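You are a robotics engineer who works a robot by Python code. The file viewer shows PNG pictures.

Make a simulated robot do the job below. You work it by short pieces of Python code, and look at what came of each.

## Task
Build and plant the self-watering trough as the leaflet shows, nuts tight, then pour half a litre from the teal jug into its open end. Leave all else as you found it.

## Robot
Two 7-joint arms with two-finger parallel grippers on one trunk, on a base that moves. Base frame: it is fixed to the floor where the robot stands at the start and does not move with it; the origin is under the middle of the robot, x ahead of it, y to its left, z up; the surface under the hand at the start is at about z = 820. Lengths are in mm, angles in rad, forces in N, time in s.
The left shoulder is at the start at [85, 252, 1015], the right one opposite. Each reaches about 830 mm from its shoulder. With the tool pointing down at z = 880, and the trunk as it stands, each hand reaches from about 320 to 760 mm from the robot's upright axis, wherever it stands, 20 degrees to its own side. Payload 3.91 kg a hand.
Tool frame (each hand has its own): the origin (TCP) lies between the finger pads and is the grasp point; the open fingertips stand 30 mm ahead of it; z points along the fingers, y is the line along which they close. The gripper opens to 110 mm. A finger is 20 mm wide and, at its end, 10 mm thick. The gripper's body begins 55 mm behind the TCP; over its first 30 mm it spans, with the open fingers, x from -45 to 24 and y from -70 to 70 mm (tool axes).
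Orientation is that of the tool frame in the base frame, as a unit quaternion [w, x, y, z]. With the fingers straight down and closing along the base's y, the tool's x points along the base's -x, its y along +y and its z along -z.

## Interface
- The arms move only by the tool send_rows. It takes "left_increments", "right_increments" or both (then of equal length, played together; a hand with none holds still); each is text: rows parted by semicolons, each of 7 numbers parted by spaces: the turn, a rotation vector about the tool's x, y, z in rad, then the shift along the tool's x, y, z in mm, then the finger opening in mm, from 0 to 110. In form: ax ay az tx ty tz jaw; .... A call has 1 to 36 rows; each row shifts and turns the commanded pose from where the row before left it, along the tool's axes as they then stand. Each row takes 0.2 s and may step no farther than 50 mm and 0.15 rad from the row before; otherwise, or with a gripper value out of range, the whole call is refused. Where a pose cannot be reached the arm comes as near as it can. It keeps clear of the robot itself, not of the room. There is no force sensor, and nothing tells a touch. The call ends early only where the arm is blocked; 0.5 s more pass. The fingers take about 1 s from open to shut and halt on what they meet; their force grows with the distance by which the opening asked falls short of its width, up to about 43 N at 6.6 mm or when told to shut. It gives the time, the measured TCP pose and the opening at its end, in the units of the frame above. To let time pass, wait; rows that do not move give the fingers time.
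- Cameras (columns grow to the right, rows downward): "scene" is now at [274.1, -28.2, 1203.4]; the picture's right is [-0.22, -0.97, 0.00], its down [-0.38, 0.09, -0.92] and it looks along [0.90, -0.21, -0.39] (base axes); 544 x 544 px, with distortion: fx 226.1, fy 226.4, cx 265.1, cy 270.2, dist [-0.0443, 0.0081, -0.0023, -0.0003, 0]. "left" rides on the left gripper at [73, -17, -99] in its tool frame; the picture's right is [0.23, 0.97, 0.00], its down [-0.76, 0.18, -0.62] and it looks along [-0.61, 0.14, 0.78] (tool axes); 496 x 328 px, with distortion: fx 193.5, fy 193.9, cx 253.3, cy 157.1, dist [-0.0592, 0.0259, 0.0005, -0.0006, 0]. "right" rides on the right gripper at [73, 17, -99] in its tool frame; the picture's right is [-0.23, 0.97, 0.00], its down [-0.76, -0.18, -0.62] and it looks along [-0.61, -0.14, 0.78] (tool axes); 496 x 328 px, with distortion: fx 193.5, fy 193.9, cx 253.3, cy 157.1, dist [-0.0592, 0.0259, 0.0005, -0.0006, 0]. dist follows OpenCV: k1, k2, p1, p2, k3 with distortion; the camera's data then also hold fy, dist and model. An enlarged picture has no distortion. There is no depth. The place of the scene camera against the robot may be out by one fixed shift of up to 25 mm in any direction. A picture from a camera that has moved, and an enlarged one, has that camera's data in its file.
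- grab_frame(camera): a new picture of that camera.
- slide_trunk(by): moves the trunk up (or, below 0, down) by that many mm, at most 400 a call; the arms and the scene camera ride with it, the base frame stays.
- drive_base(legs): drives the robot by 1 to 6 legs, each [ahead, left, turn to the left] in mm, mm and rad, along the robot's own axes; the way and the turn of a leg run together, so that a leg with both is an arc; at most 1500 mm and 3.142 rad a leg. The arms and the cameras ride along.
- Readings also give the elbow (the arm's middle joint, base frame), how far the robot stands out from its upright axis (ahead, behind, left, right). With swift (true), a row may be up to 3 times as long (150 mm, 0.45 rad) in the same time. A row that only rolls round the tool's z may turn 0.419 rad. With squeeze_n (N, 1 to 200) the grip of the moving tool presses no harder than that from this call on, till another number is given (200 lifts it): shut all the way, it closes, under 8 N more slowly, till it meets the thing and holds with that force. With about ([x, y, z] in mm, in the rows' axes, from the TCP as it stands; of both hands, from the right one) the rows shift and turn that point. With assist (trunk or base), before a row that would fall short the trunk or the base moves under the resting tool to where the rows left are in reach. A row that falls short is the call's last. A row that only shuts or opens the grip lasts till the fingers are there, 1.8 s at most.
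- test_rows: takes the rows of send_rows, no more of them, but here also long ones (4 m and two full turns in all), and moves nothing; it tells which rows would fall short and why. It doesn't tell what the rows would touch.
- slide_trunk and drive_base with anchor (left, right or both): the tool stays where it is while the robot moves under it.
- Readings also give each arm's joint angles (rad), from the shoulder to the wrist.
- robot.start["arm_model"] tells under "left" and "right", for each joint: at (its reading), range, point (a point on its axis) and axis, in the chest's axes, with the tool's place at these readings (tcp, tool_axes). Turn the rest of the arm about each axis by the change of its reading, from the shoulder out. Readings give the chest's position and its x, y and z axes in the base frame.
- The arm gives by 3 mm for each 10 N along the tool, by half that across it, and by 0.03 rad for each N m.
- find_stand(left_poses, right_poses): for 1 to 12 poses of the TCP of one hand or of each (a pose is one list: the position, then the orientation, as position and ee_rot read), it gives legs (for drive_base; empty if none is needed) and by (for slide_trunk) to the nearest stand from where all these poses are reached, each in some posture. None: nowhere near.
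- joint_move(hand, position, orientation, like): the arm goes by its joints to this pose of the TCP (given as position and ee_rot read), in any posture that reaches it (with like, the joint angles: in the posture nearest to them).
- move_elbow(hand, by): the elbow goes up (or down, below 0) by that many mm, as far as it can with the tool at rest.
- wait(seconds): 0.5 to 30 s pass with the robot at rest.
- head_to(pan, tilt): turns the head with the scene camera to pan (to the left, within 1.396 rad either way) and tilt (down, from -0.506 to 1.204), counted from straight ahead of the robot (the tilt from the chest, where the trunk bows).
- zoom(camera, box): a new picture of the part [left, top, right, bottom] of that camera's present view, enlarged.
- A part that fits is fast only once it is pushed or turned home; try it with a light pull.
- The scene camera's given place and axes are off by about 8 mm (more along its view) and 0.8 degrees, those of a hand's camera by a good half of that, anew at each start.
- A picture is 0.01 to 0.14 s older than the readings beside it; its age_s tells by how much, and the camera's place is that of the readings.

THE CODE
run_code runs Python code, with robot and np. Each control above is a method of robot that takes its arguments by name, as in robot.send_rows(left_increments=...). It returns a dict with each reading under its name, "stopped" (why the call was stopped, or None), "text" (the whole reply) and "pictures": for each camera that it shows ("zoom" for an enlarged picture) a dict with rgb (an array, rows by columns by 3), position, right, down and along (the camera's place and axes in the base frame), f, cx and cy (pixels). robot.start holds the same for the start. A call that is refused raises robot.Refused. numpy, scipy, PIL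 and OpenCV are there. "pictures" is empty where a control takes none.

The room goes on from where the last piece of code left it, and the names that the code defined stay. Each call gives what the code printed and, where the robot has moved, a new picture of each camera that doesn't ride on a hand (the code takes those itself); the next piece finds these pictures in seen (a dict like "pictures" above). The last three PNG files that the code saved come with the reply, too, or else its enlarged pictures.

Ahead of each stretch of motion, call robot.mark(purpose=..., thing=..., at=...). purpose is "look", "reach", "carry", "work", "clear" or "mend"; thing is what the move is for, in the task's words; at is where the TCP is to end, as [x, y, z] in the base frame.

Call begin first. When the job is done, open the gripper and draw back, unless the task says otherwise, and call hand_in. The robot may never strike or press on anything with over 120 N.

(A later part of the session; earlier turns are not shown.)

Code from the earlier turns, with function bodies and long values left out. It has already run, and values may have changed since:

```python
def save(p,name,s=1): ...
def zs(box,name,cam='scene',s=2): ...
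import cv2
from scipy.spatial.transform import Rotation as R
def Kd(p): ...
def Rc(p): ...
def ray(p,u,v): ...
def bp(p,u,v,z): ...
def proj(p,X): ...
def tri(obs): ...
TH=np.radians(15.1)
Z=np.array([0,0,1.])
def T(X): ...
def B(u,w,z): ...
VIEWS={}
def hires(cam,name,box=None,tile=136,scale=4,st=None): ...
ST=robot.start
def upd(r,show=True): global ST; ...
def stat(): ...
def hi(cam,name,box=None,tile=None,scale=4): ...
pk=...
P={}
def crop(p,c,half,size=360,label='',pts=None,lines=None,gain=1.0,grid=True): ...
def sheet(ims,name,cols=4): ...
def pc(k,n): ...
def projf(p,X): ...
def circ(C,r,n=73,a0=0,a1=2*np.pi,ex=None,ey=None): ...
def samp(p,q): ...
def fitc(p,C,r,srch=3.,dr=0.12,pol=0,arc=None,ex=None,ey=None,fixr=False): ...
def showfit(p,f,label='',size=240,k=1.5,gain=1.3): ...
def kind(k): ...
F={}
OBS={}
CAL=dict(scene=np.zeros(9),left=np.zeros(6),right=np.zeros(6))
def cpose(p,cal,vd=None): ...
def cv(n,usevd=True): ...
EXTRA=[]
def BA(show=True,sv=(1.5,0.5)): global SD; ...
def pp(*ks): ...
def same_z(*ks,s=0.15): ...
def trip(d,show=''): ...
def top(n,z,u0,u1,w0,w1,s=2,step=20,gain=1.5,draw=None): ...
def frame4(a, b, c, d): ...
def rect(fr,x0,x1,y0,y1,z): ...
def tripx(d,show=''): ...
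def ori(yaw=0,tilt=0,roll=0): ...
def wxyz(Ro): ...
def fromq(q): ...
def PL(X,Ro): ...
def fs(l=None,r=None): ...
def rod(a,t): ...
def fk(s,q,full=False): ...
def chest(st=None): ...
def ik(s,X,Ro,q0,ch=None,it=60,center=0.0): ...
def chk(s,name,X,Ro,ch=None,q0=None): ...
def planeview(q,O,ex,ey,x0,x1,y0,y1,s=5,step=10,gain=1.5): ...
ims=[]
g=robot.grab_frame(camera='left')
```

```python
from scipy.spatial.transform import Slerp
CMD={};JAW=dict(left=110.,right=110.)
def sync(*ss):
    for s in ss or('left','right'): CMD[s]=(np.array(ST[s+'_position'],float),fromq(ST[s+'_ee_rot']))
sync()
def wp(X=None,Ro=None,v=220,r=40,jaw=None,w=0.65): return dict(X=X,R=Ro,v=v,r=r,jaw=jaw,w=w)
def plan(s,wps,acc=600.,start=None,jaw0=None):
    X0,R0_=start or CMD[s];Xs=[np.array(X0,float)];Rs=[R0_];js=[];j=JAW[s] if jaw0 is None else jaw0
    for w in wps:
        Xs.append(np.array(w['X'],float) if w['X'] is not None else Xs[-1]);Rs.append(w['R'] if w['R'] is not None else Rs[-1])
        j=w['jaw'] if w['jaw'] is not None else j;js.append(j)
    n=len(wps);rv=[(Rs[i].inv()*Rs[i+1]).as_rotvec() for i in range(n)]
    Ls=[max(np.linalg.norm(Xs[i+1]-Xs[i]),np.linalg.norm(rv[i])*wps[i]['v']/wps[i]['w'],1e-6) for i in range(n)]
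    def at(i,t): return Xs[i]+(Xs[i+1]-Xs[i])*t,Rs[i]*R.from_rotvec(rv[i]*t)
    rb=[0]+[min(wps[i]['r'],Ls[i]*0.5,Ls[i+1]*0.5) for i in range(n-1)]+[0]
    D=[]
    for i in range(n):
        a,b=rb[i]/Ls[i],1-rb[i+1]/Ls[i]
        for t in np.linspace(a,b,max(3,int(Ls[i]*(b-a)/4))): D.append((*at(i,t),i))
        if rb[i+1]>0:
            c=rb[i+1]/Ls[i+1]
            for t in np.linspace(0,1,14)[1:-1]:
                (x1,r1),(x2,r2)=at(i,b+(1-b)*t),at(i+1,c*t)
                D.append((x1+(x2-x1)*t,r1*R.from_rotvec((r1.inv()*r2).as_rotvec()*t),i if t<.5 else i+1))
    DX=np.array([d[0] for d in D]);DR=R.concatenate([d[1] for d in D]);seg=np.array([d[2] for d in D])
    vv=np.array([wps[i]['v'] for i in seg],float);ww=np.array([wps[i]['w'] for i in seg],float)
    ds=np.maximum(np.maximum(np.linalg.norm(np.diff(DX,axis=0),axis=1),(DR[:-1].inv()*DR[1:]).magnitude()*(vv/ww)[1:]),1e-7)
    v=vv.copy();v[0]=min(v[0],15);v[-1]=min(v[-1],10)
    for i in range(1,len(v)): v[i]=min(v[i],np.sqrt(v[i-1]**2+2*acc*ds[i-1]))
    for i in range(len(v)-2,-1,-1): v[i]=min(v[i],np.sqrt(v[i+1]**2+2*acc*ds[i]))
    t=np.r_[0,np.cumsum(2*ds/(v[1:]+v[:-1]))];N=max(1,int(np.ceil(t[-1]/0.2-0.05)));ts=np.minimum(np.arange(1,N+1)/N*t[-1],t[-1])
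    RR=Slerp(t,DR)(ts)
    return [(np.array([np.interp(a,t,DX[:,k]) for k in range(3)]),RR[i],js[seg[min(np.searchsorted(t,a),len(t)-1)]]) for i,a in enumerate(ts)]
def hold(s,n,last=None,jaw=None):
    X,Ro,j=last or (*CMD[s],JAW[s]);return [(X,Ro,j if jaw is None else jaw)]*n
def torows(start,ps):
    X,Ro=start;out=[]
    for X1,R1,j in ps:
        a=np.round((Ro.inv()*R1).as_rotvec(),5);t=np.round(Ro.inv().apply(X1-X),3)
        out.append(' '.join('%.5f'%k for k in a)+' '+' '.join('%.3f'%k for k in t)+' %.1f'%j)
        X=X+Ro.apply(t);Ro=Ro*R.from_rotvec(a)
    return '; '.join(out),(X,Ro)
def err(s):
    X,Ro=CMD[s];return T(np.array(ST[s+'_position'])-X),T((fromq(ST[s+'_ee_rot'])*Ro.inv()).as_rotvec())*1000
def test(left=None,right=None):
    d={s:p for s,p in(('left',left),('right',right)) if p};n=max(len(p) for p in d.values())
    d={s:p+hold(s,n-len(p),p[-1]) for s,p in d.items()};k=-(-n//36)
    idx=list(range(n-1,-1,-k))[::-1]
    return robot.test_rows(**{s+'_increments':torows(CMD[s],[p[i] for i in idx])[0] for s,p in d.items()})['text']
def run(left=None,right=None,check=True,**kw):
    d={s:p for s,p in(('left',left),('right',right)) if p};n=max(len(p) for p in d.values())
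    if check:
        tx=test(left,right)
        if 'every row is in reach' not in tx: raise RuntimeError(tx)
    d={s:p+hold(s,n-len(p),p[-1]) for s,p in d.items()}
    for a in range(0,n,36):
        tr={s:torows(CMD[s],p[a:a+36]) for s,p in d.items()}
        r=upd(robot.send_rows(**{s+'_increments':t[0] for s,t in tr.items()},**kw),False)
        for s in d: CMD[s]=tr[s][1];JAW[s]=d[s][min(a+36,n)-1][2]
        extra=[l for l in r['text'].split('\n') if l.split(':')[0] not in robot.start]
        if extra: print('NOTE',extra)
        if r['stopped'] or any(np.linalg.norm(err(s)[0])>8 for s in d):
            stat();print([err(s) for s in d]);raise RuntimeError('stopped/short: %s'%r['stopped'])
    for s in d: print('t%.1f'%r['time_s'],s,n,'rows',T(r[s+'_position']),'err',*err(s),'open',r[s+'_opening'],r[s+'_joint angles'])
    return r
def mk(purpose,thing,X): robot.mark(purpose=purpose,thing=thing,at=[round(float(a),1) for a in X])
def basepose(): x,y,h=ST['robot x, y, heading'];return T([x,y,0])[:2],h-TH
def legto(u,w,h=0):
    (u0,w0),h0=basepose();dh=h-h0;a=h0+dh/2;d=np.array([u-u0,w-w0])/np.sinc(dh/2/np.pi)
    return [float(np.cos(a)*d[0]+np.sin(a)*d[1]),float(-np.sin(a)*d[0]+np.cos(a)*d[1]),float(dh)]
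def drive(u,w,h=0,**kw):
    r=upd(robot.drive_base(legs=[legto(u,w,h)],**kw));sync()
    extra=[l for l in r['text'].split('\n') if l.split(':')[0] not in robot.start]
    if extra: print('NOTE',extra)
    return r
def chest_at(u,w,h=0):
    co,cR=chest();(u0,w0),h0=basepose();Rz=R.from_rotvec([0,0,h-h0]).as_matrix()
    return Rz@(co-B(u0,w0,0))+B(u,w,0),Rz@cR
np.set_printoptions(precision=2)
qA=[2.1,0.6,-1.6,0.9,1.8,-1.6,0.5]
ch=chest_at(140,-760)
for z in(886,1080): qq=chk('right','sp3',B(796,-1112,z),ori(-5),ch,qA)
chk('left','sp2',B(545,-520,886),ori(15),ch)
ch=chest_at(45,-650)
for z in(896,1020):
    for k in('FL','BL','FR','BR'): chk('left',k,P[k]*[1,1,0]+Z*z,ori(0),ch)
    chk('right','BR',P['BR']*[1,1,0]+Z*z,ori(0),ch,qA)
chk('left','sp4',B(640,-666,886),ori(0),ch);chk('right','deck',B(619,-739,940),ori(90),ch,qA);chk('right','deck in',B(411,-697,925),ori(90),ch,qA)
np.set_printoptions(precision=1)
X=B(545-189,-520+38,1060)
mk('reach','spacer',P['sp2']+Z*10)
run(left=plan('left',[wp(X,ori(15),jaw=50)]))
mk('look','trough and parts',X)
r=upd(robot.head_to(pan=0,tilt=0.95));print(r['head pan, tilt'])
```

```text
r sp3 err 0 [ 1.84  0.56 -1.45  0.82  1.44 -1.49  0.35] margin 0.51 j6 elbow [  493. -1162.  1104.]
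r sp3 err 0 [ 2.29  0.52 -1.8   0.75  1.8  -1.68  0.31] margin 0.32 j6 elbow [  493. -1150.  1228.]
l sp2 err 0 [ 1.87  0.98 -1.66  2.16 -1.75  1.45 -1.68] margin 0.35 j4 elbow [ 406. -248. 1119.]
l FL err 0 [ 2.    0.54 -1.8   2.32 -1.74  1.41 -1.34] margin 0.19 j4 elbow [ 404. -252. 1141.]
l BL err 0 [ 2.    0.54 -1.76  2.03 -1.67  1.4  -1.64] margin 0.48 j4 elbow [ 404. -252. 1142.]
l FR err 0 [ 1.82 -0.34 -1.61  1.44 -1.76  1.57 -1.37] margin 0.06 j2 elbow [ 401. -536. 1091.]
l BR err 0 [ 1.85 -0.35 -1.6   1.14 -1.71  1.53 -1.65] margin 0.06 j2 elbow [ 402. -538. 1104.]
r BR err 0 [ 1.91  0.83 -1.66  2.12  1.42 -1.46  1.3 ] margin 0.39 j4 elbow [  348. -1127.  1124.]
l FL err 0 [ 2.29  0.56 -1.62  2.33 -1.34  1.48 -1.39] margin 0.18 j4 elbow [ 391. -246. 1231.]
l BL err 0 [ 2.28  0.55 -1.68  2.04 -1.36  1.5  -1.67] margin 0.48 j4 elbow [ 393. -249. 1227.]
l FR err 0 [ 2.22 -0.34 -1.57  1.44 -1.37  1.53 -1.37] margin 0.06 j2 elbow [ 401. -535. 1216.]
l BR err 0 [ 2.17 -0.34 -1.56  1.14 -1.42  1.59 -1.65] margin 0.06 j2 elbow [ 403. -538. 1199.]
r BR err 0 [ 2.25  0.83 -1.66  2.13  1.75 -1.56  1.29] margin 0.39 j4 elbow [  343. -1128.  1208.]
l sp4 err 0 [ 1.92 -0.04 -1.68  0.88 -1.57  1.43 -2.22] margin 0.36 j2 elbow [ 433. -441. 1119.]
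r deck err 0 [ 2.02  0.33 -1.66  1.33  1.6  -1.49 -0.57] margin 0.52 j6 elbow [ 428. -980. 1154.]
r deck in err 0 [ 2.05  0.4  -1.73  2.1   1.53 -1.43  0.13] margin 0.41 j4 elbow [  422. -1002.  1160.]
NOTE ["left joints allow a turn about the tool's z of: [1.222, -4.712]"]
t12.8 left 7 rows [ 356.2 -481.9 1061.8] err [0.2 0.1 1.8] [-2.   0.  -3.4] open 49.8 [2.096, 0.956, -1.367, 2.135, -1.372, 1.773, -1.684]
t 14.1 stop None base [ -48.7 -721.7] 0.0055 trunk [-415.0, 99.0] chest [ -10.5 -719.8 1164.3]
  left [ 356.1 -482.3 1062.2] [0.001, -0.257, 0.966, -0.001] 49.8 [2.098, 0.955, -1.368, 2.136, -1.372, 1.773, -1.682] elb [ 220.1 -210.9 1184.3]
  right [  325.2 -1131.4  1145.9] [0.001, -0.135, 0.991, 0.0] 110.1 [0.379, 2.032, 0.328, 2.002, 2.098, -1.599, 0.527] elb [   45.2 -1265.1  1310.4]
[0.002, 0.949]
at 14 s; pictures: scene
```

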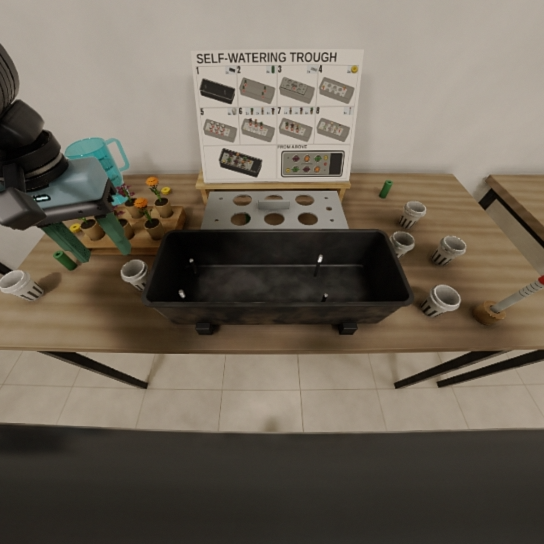

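```python
CMD['left']=(CMD['left'][0]+Z*1.8,CMD['left'][1])
hi('scene','s2',[0,100,544,360]);hi('left','l2',[100,0,400,200])
zs([190,45,365,185],'a.png',s=2.4)
zs([275,140,350,185],'b.png')
zs([55,125,145,215],'c.png')
```

```text
at 14 s; pictures: a.png, b.png, c.png
```

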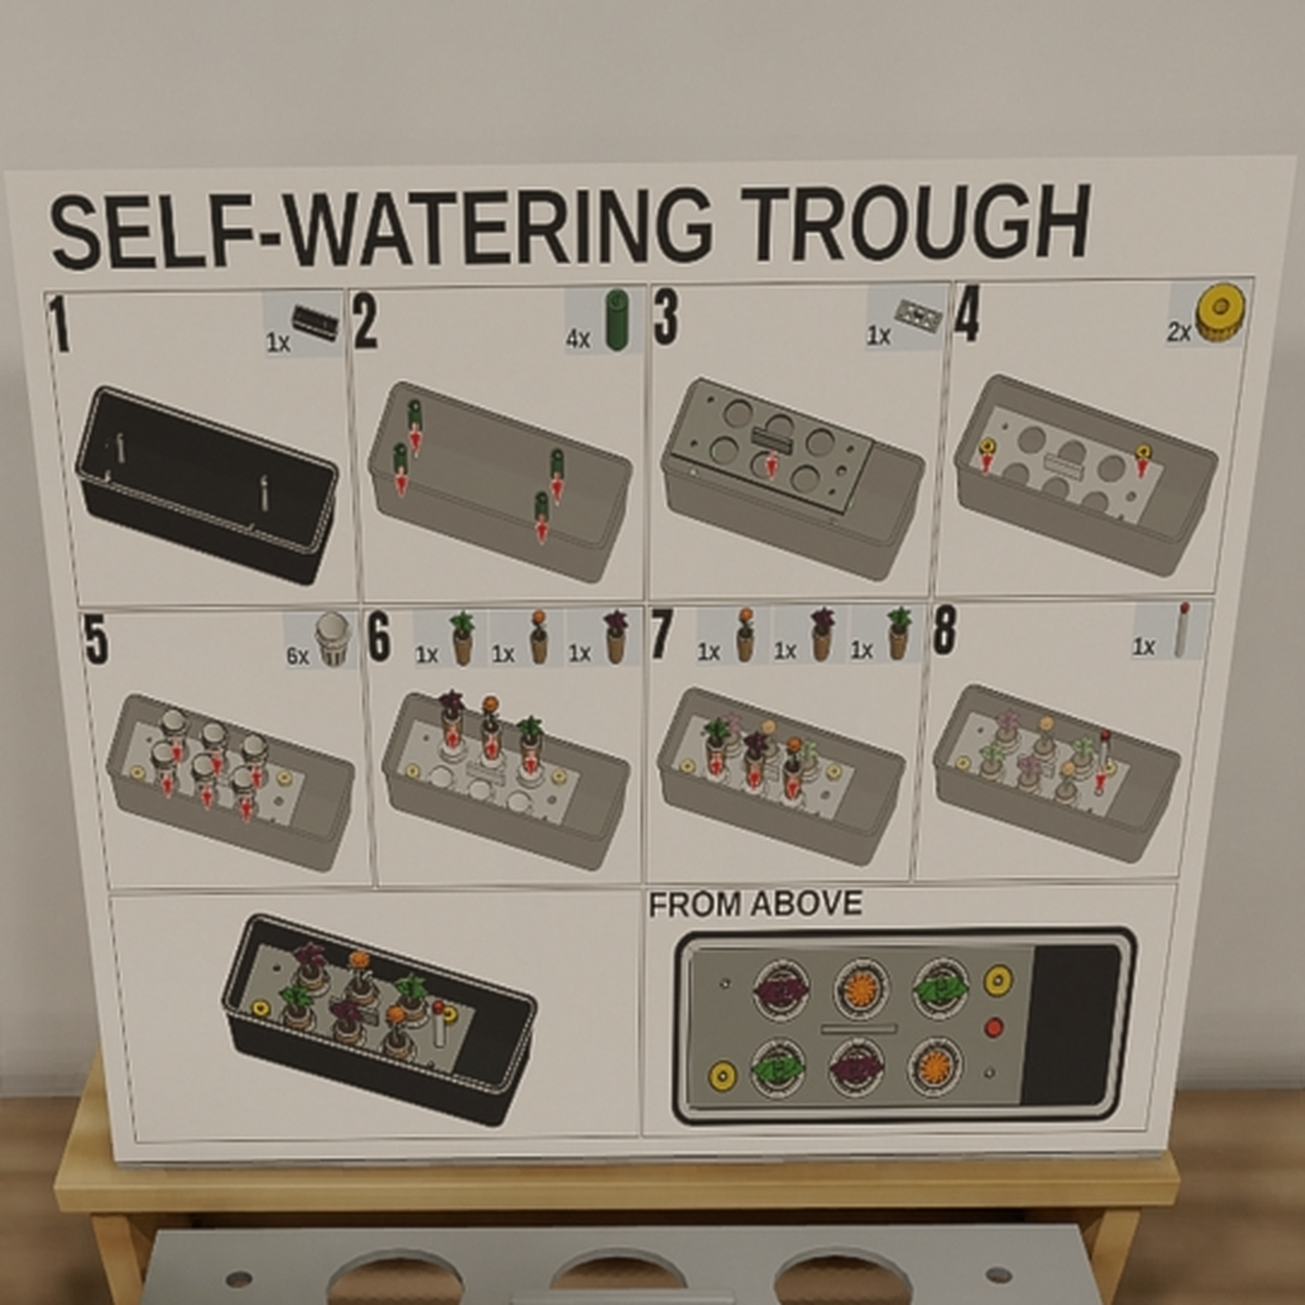

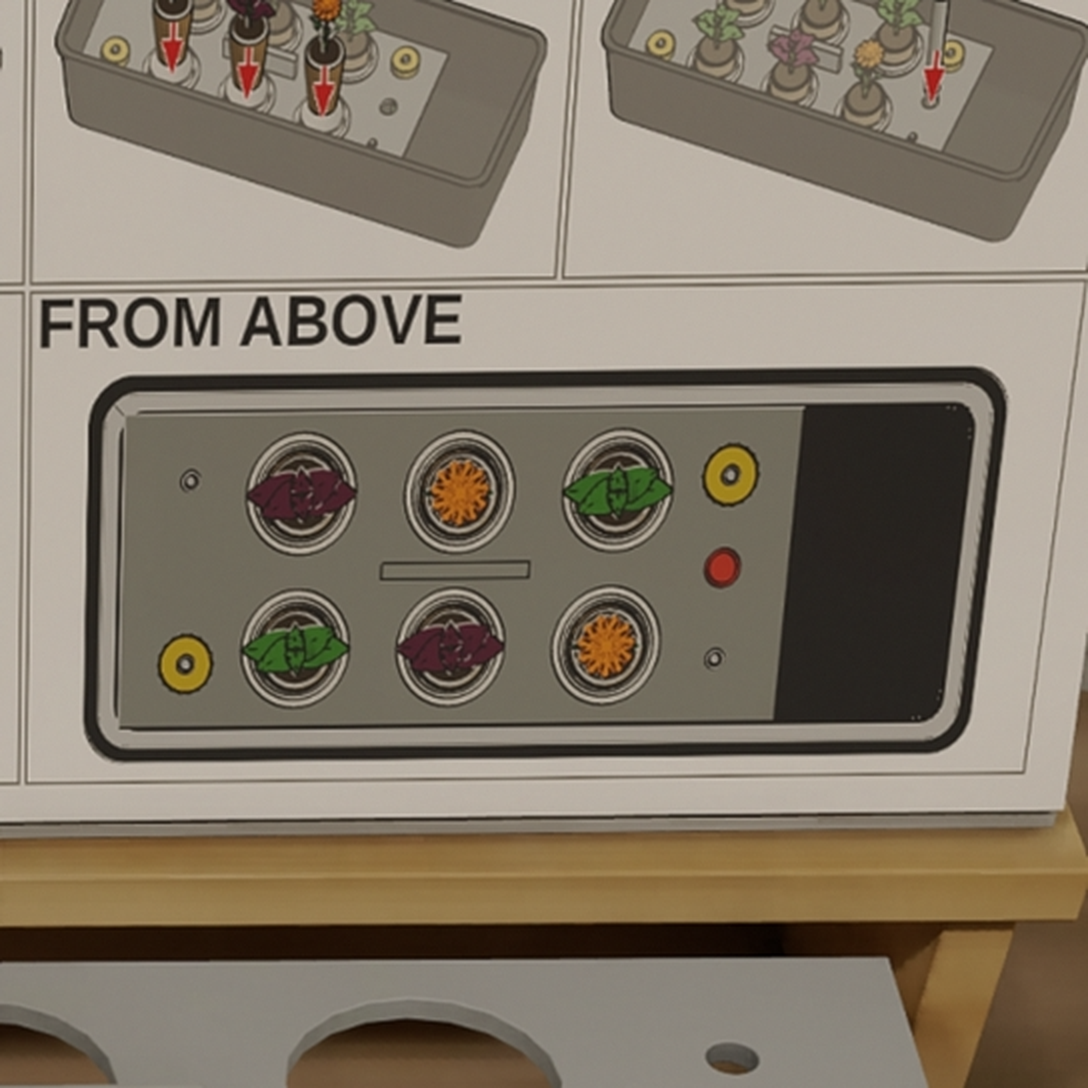

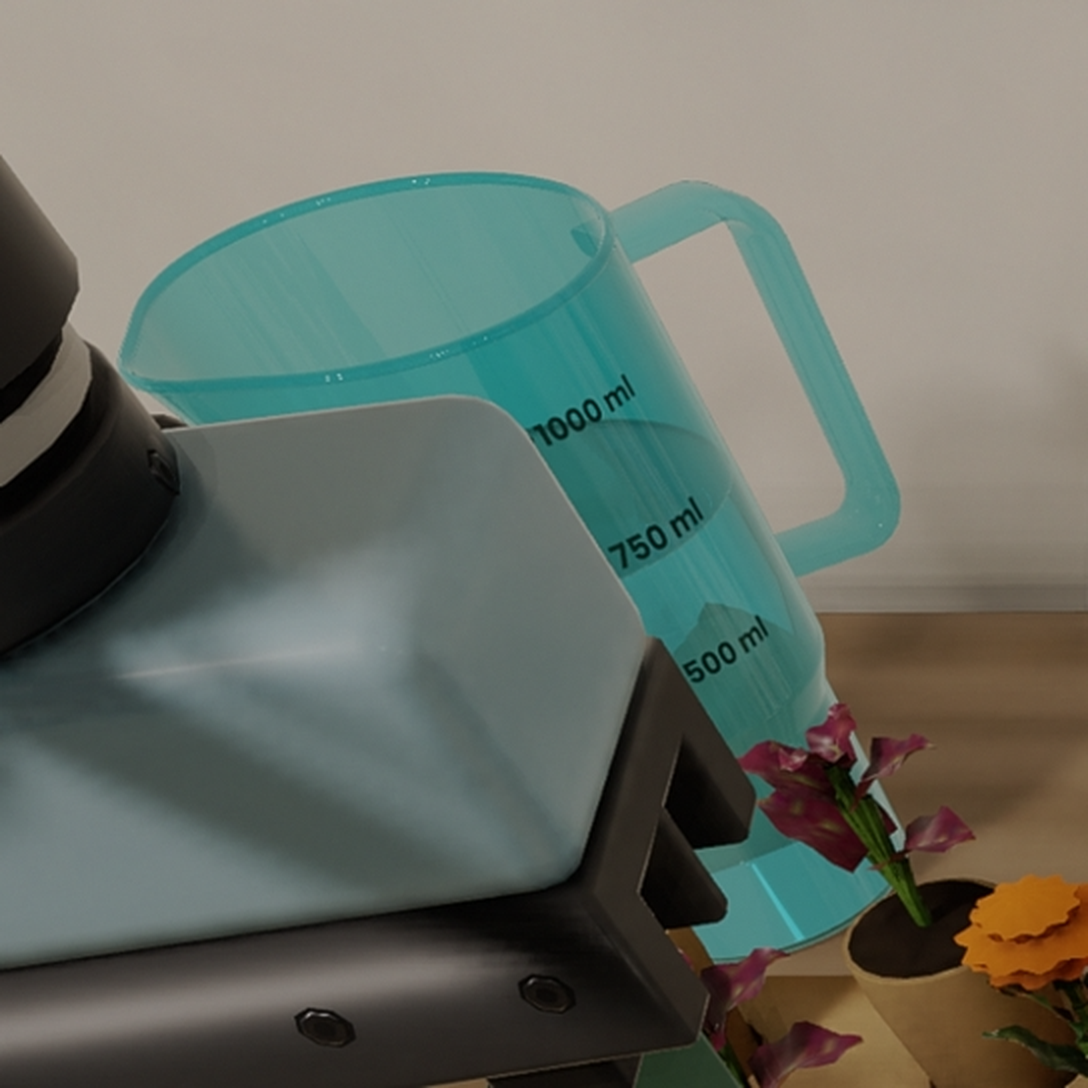

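```python
SPEC={}
def spec(k):
    if k in SPEC: return SPEC[k]
    if k in('FL','BR'): return dict(r=3.1,dr=.08,pol=1)
    if k in('BL','FR'): return dict(r=4.0,dr=.08,pol=1)
    if k.startswith('sp'): return dict(r=4.5,dr=.08,pol=-1)
    if k.startswith('nut'): return dict(r=4.25,dr=.08,pol=-1)
    if k.startswith('cup'): return dict(r=23,dr=.02,pol=-1)
    if k.startswith('pot'): return dict(r=18.2,dr=.04,pol=-1)
    if k.startswith('dG'): return dict(r=8.5,dr=.04,pol=-1)
    if k.startswith('d'): return dict(r=4.85,dr=.06,pol=-1)
    if k.startswith('h'): return dict(r=25.7,dr=.02,pol=-1)
def inside(q,X,m=5):
    if (X-q['position'])@q['along']<30: return False
    uv=projf(q,X);h,w=q['rgb'].shape[:2]
    return m<uv[0]<w-m and m<uv[1]<h-m and q['rgb'][int(uv[1]),int(uv[0])].sum()>0
def auto(n,ks,srch=3.,minf=0.75,ims=None,sig=0.6):
    q=cv(n)
    for k in ks:
        if spec(k) is None or not inside(q,P[k]): continue
        sp=spec(k);f=fitc(q,P[k],srch=srch,**sp);ok=f['frac']>=minf and abs(f['r']-sp['r'])<0.25+0.025*sp['r']
        if ok: OBS[k,n]=(f['uv'],sig*max(1,q['f']/900))
        if ims is not None and (ok or f['frac']>0.5): ims.append(showfit(q,f,k+' '+n+('' if ok else ' NO'),size=200))
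        F[k,n]=f
for i,w_ in enumerate((-257.5,-343.5,-429)):
    P['potF'+'LMR'[i]]=B(563.5+i*0.6,w_,902);P['potB'+'LMR'[i]]=B(649.5+i*0.6,w_+1,902)
for k,(a,b) in dict(hFM=('hFL','hFR')).items(): P[k]=(P[a]+P[b])/2
P['hBM']=P['hFM']+P['hBL']-P['hFL'];P['hBR']=P['hFR']+P['hBL']-P['hFL']
P['sp2']=B(545.2,-521,874.5)
ims=[]
auto('s2',list(P),ims=ims);auto('l2',list(P),ims=ims)
for n in('s0','s1','r0','l1','l0','r1'): auto(n,[k for k in P if k.startswith('pot') or k in('hFM','hBM','hBR','sp1','sp2')],ims=ims)
sheet(ims,'a.png',8)
```

```text
at 14 s; pictures: a.png
```

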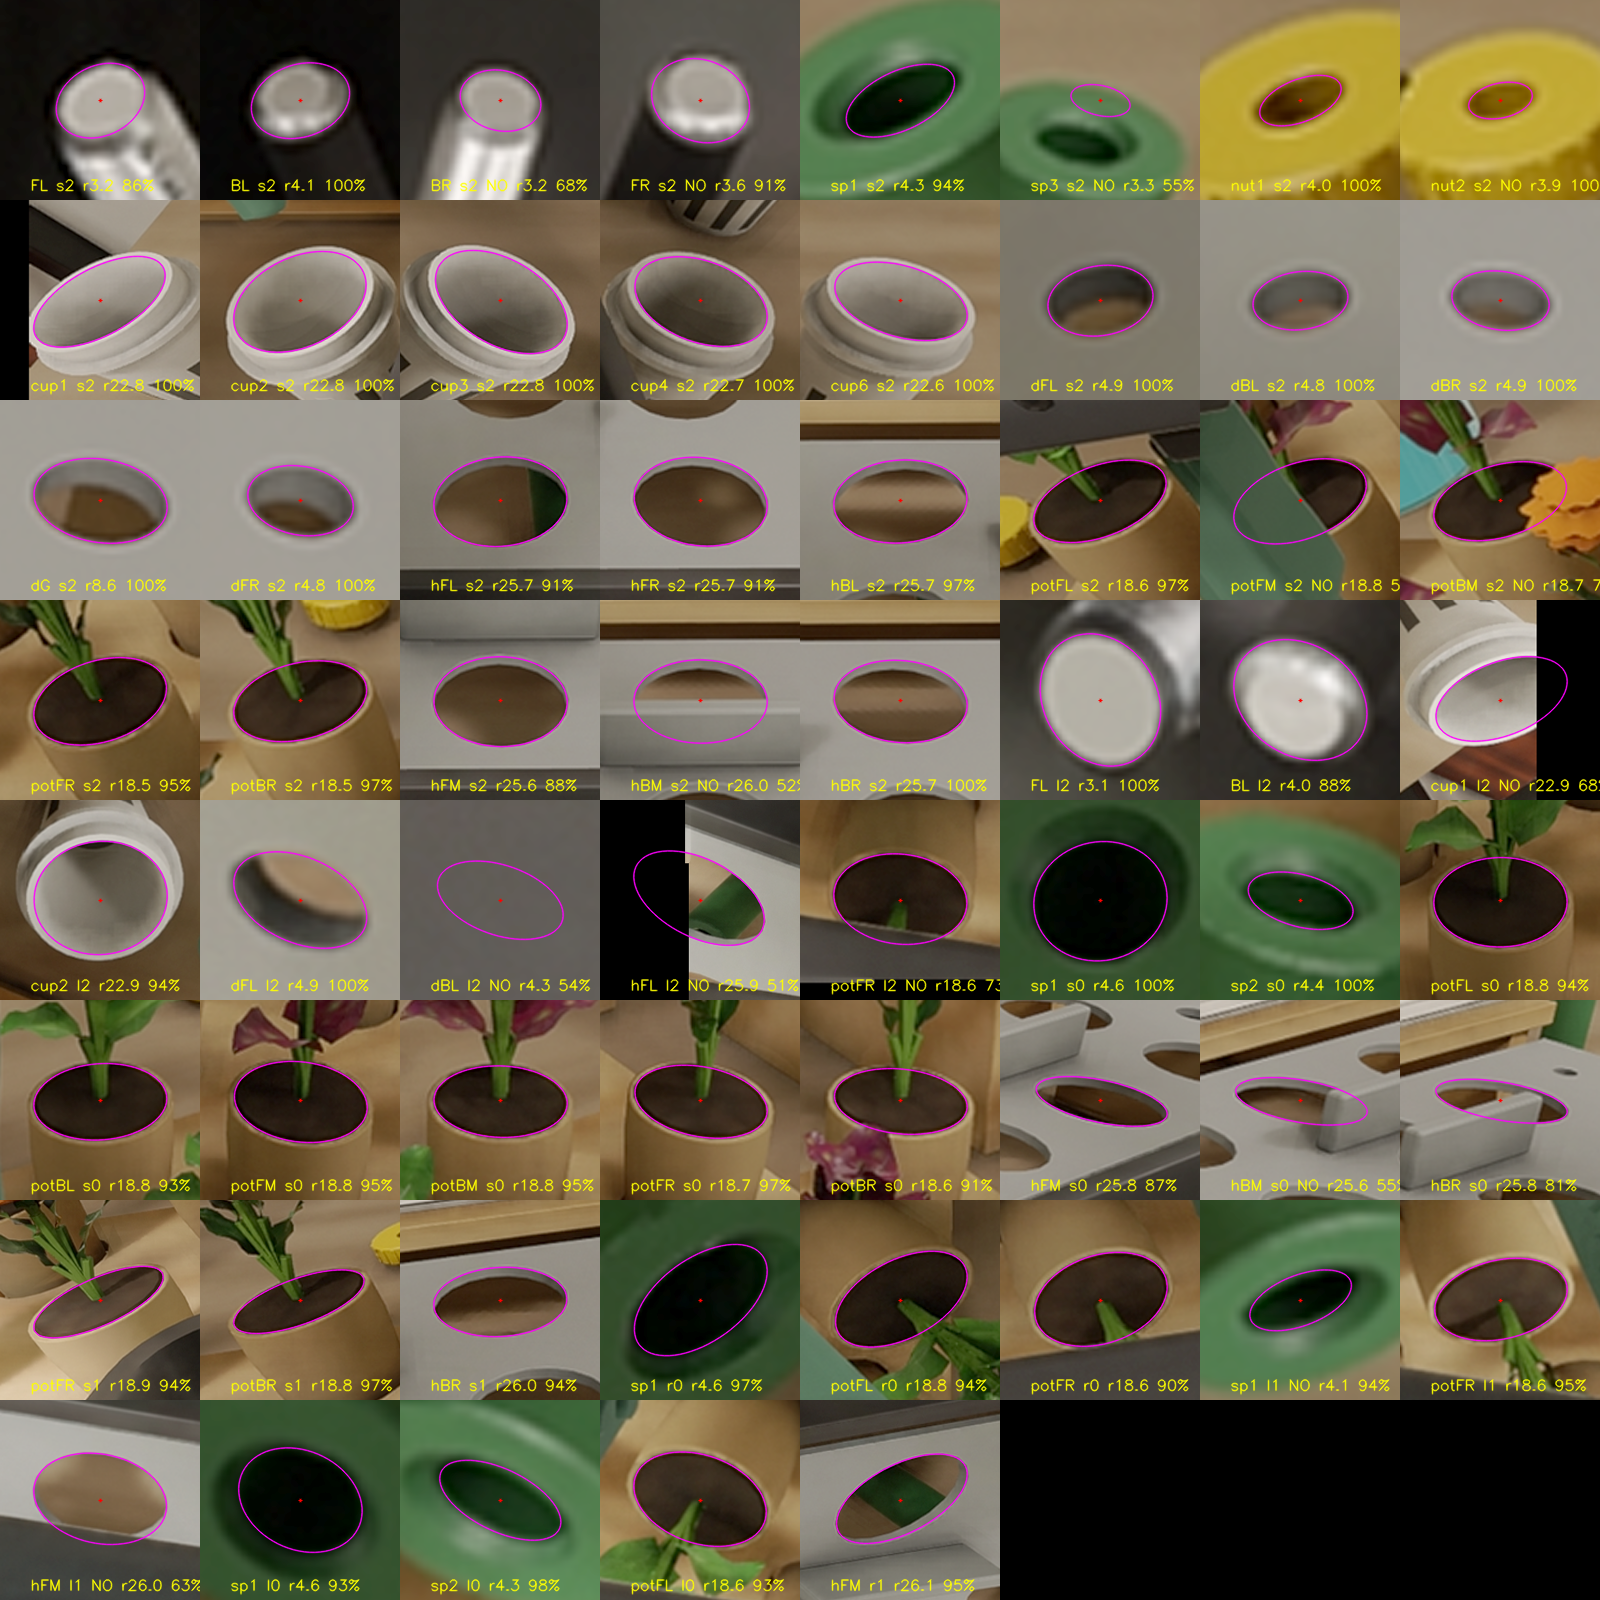

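```python
MN={}
def mounts():
    for s,sg in(('left',-1),('right',1)):
        vs=[p for p in VIEWS.values() if p['cam']==s]
        for p in vs: p.setdefault('raw',(np.array(p['position'],float),R.from_matrix(Rc(p))))
        ts=np.array([fromq(p['st'][s+'_ee_rot']).inv().apply(p['raw'][0]-np.array(p['st'][s+'_position'])) for p in vs])
        t=(ts.sum(0)+8*np.array([73,17*sg,-99.]))/(len(vs)+8)
        Rm=R.concatenate([fromq(p['st'][s+'_ee_rot']).inv()*p['raw'][1] for p in vs]).mean();MN[s]=(t,Rm)
        for p in vs:
            Ro=fromq(p['st'][s+'_ee_rot']);p['position']=0.5*p['raw'][0]+0.5*(np.array(p['st'][s+'_position'])+Ro.apply(t))
            M=R.concatenate([p['raw'][1],Ro*Rm]).mean().as_matrix();p['right'],p['down'],p['along']=M.T
def handeye(s):
    t,Rm=MN[s];return t+Rm.apply(CAL[s][3:6]),Rm*R.from_rotvec(CAL[s][:3]*1e-3)
def toolpose(n):
    q=cv(n);t,Rm=handeye(q['cam']);Ro=R.from_matrix(Rc(q))*Rm.inv();return q['position']-Ro.apply(t),Ro
mounts()
for k in[('sp1','s2'),('sp2','s0'),('sp2','l0')]: OBS[k]=(OBS[k][0],1.5)
EXTRA[:]=[same_z('cup1','cup2','cup3','cup4','cup5','cup6'),same_z('FL','BR'),same_z('BL','FR'),same_z('nut1','nut2'),same_z('dFL','dBL','dBR','dG','dFR','hFL','hFR','hBL','hBR','hFM'),same_z('sp1','sp2')]
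BA(sv=(1.0,0.6));pp()
P['sp3']=trip(pk['sp3'],'sp3');print(T(bp(cv('s2'),*projf(cv('s2'),P['sp3']),875)))
X=B(796-189,-1112+38,1080)
mk('reach','spacer',P['sp3']+Z*10)
r=upd(robot.joint_move(hand='right',position=list(map(float,X)),orientation=wxyz(ori(-5)),like=[2.29,0.52,-1.8,0.75,1.8,-1.68,0.31]));print(r['text'])
```

```text
cost 13.4 n 277 150
scene [  6.9 -11.   -1.7   2.3   8.2  -5.6   1.7  -6.4  -2.9] +- [1.3 1.  1.  4.  2.1 2.1 2.3 4.2 3.2]
left [ 3.  -6.  -4.  -2.5  0.1  3. ] +- [2.2 1.1 1.2 1.6 1.9 1.9]
right [ 1.2 -2.5 -3.8  0.9  1.3 -2.2] +- [2.2 1.8 1.4 1.7 1.9 2. ]
  l0 [-0.1  0.2  0.2 -0.3 -0.2  0. ] rms 0.4 []
  l1 [-0.3  0.  -0.2 -0.  -0.1 -0.2] rms 0.3 []
  l2 [ 0.3 -0.2  0.   0.2  0.4  0.1] rms 0.3 []
  r0 [-0.3  0.   0.5 -0.2 -0.1  0.1] rms 0.3 []
  r1 [ 0.2  0.1 -0.5  0.1  0.2 -0. ] rms 0.3 []
  s0 [ 0.4 -0.2  0.4  0.6  0.3 -0. ] rms 0.5 []
  s1 [-0.1  0.2 -0.1 -0.5 -0.1 -0. ] rms 0.3 []
  s2 [-0.3 -0.2  0.1  0.  -0.3  0.1] rms 0.3 []
FL [ 364.6 -554.6  907.6] [1.6 1.5 2.2]
BL [ 454.6 -553.4  891.9] [1.6 1.5 2.2]
BR [ 458.5 -843.1  907.6] [1.6 1.5 2.2]
FR [ 368.7 -844.3  891.9] [1.7 1.6 2.2]
sp1 [ 484.7 -202.7  874.7] [1.6 1.5 2.2]
sp3 [  795.6 -1112.2   874.8] 
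nut1 [ 624.2 -144.3  835.9] [1.6 1.5 2.3]
nut2 [ 807.9 -373.2  835.8] [1.5 1.4 2.3]
cup1 [ 398.4 -150.5  889.2] [1.6 1.6 2.2]
cup2 [ 432.9 -422.6  889.2] [1.6 1.5 2.2]
cup3 [  370.3 -1098.6   889.2] [1.7 1.7 2.2]
cup4 [  530.7 -1061.8   889.2] [1.7 1.6 2.2]
cup5 [  516.7 -1186.1   889.1] [1.7 1.7 2.2]
cup6 [  654.  -1141.8   889.2] [1.8 1.6 2.2]
gauge [  354.5 -1219.5   969.5] 
dFL [ 572.2 -596.7  905.8] [1.5 1.4 2.2]
dBL [ 662.  -595.4  905.8] [1.5 1.4 2.2]
dBR [ 666.1 -885.2  905.8] [1.6 1.5 2.2]
dG [ 621.2 -885.8  905.8] [1.6 1.5 2.2]
dFR [ 576.2 -886.4  905.9] [1.6 1.5 2.2]
hFL [ 579.9 -656.5  905.9] [1.5 1.5 2.2]
hFR [ 582.4 -826.5  905.8] [1.6 1.5 2.2]
hBL [ 655.8 -655.4  905.9] [1.5 1.4 2.2]
tBR [  923.6 -1423.    828.2] 
sp2 [ 542.8 -520.7  874.7] [1.8 1.8 2.3]
potFL [ 562.5 -261.9  903.2] [1.5 1.5 2.3]
potBL [ 649.5 -256.5  902. ] 
potFM [ 564.1 -343.5  902. ] 
potBM [ 650.1 -342.5  902. ] 
potFR [ 564.8 -431.9  903.2] [1.5 1.4 2.2]
potBR [ 650.9 -430.6  903.2] [1.5 1.4 2.3]
hFM [ 580.8 -741.3  905.9] [1.5 1.5 2.2]
hBM [ 656.8 -738.5  905.6] 
hBR [ 658.3 -825.3  905.8] [1.6 1.5 2.2]
sp3 [  795.3 -1113.2   875.4] [0.6 0.6]
[  796.  -1113.6   875. ]
t 19.1 stop None base [ -48.8 -721.8] 0.0055 trunk [-415.0, 99.0] chest [ -10.  -720.2 1163.1]
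  left [ 356.2 -482.4 1061.9] [0.0, -0.257, 0.966, -0.001] 49.8 [2.136, 0.956, -1.4, 2.135, -1.358, 1.759, -1.686] elb [ 218.7 -209.7 1186.9]
  right [  605.5 -1074.1  1079.6] [0.001, -0.087, 0.996, 0.002] 110.1 [2.258, 0.539, -1.733, 0.773, 1.745, -1.698, 0.323] elb [  302.8 -1115.1  1223.3]
time_s: 19.1
left_position: [469.6, -372.9, 1061.9]
left_ee_rot: [0.0, -0.257, 0.966, -0.001]
left_opening: 49.8
left_joint angles: [2.136, 0.956, -1.4, 2.135, -1.358, 1.759, -1.686]
left_elbow: [265.8, -145.5, 1186.9]
right_position: [864.4, -879.3, 1079.6]
right_ee_rot: [0.001, -0.087, 0.996, 0.002]
right_opening: 110.1
right_joint angles: [2.258, 0.539, -1.733, 0.773, 1.745, -1.698, 0.323]
right_elbow: [582.8, -997.7, 1223.3]
trunk travel left (down, up): [-415.0, 99.0]
robot x, y, heading: [140.9, -709.6, 0.269]
stands out: [701.0, 284.0, 574.0, 463.0]
chest position: [178.0, -697.9, 1163.1]
chest axes: [[0.8733, 0.2413, -0.4232], [-0.2664, 0.9639, 0.0], [0.4079, 0.1127, 0.906]]
head pan, tilt: [0.002, 0.949]
at 19 s; pictures: scene
```

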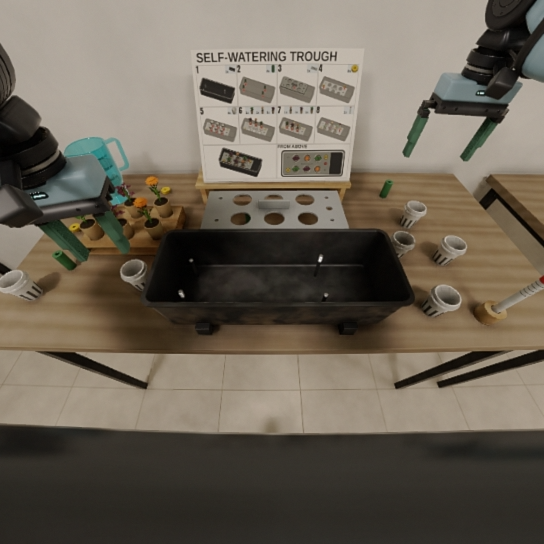

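```python
mk('reach','spacers',P['sp3']+Z*10)
drive(140,-760)
def at(k,z): return np.array([P[k][0],P[k][1],z])
run(left=plan('left',[wp(at('sp2',930),ori(15),jaw=48)]),right=plan('right',[wp(at('sp3',930),ori(-5),jaw=48)]))
def box_for(cam,Xs,pad=12):
    g=robot.grab_frame(camera=cam)['pictures'][cam];uv=proj(g,np.array(Xs).reshape(-1,3));H_,W_=g['rgb'].shape[:2]
    return [max(0,uv[:,0].min()-pad),max(0,uv[:,1].min()-pad),min(W_,uv[:,0].max()+pad),min(H_,uv[:,1].max()+pad)]
HB={'left':[120,0,400,200],'right':[96,0,376,200]}
def hv(s,n,box=None,tile=124,scale=4): 
    p=hi(s,n,box or HB[s],tile,scale);mounts();return p
hv('left','l3',[0,0,496,200]);hv('right','r3',[0,0,496,200])
save(VIEWS['l3'],'a.png',0.7);save(VIEWS['r3'],'b.png',0.7)
```

```text
t 21.2 stop None base [ 136.7 -758.6] 0.0005 trunk [-417.0, 98.0] chest [ 176.9 -758.6 1162.6]
  left [ 544.  -520.8 1061.7] [0.001, -0.256, 0.967, -0.002] 49.8 [2.136, 0.956, -1.398, 2.135, -1.358, 1.761, -1.686] elb [ 409.8 -251.7 1187.7]
  right [  791.8 -1116.   1080.1] [0.001, -0.085, 0.996, 0.002] 110.1 [2.258, 0.538, -1.731, 0.768, 1.745, -1.7, 0.319] elb [  490.8 -1150.4  1225.6]
NOTE ["left joints allow a turn about the tool's z of: [1.222, -4.712]", "right joints allow a turn about the tool's z of: [2.618, -3.316]"]
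t22.7 left 5 rows [ 543.2 -522.2  930.7] err [ 0.4 -1.5  0.7] [-2.   0.  -1.4] open 47.9 [1.885, 0.979, -1.548, 2.18, -1.67, 1.545, -1.681]
t22.7 right 5 rows [  795.  -1111.3   932. ] err [-0.4  2.   2. ] [ 3.6 -2.7 -4. ] open 48.0 [2.018, 0.567, -1.744, 0.84, 1.691, -1.45, 0.358]
at 23 s; pictures: scene, a.png, b.png
```

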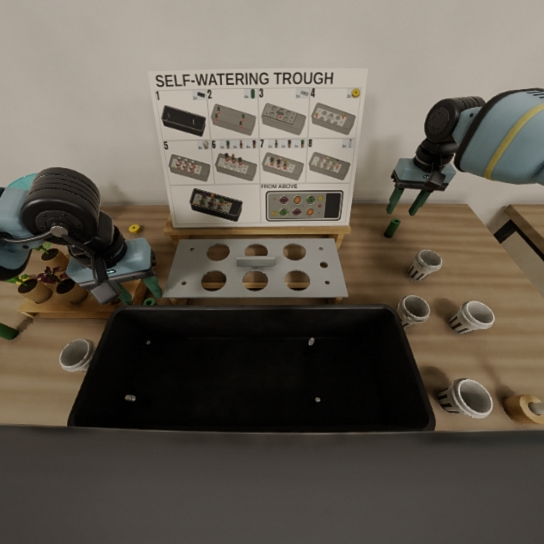

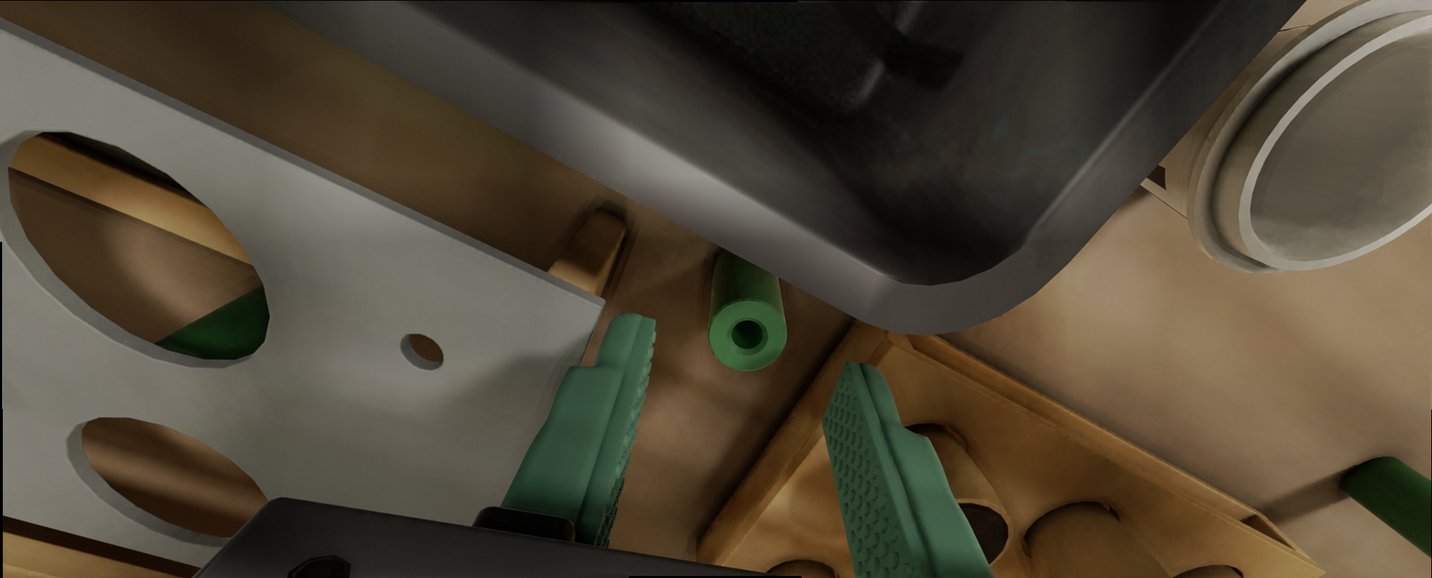

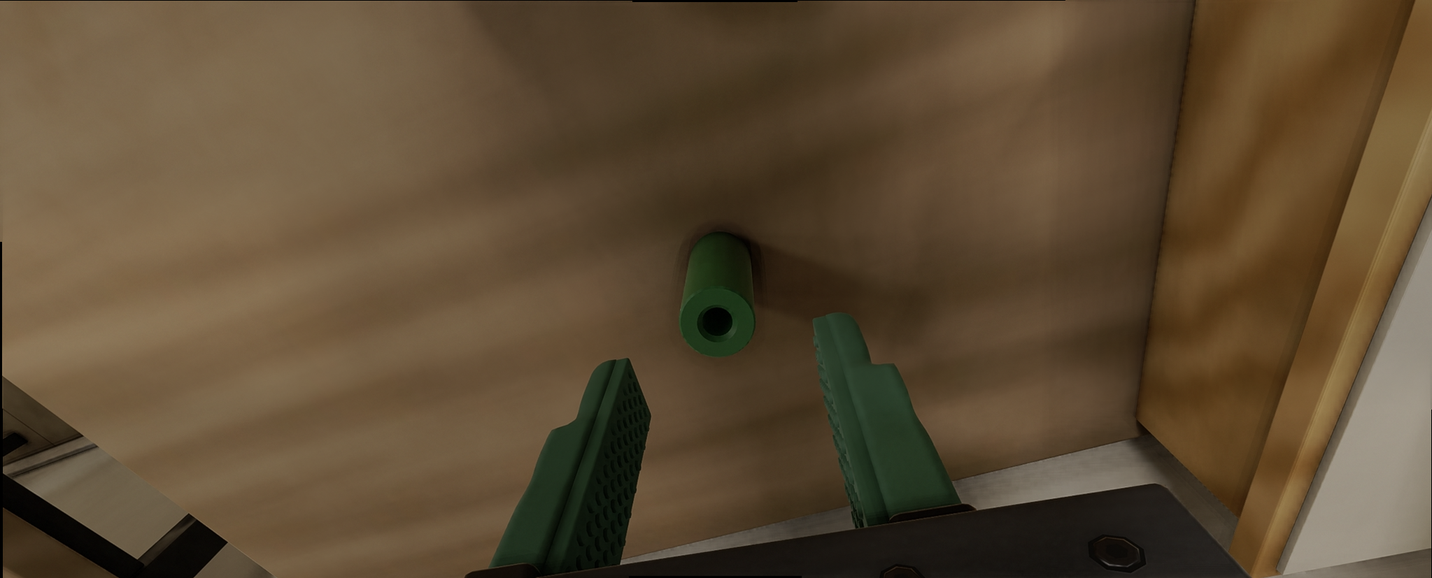

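```python
ims=[]
auto('l3',['sp2','dFL','hFL','cup2','hBL'],srch=4,minf=0.6,ims=ims);auto('r3',['sp3'],srch=5,ims=ims)
hi('scene','s3',[0,190,544,430]);auto('s3',[k for k in P if k not in('sp3',)],ims=ims,minf=0.8)
sheet(ims,'a.png',8)
def tipcrop(n,sg,half=45):
    q=cv(n);s=q['cam'];X,Ro=toolpose(n);o=q['st'][s+'_opening']/2
    L=[X+Ro.apply([x,sg*y,z]) for x,y,z in[(10,o,20),(10,o,30),(-10,o,30),(-10,o,20),(-10,o,30),(-10,o+10,30),(10,o+10,30),(10,o,30)]]
    return crop(q,projf(q,X+Ro.apply([3,sg*(o+2),28])),half*1.6,400,n+' %d'%sg,lines=[(projf(q,L),(255,0,255))],gain=1.5)
sheet([tipcrop(n,sg) for n in('l1','l3','r1','r3') for sg in(-1,1)],'b.png',4)
```

```text
at 23 s; pictures: a.png, b.png
```

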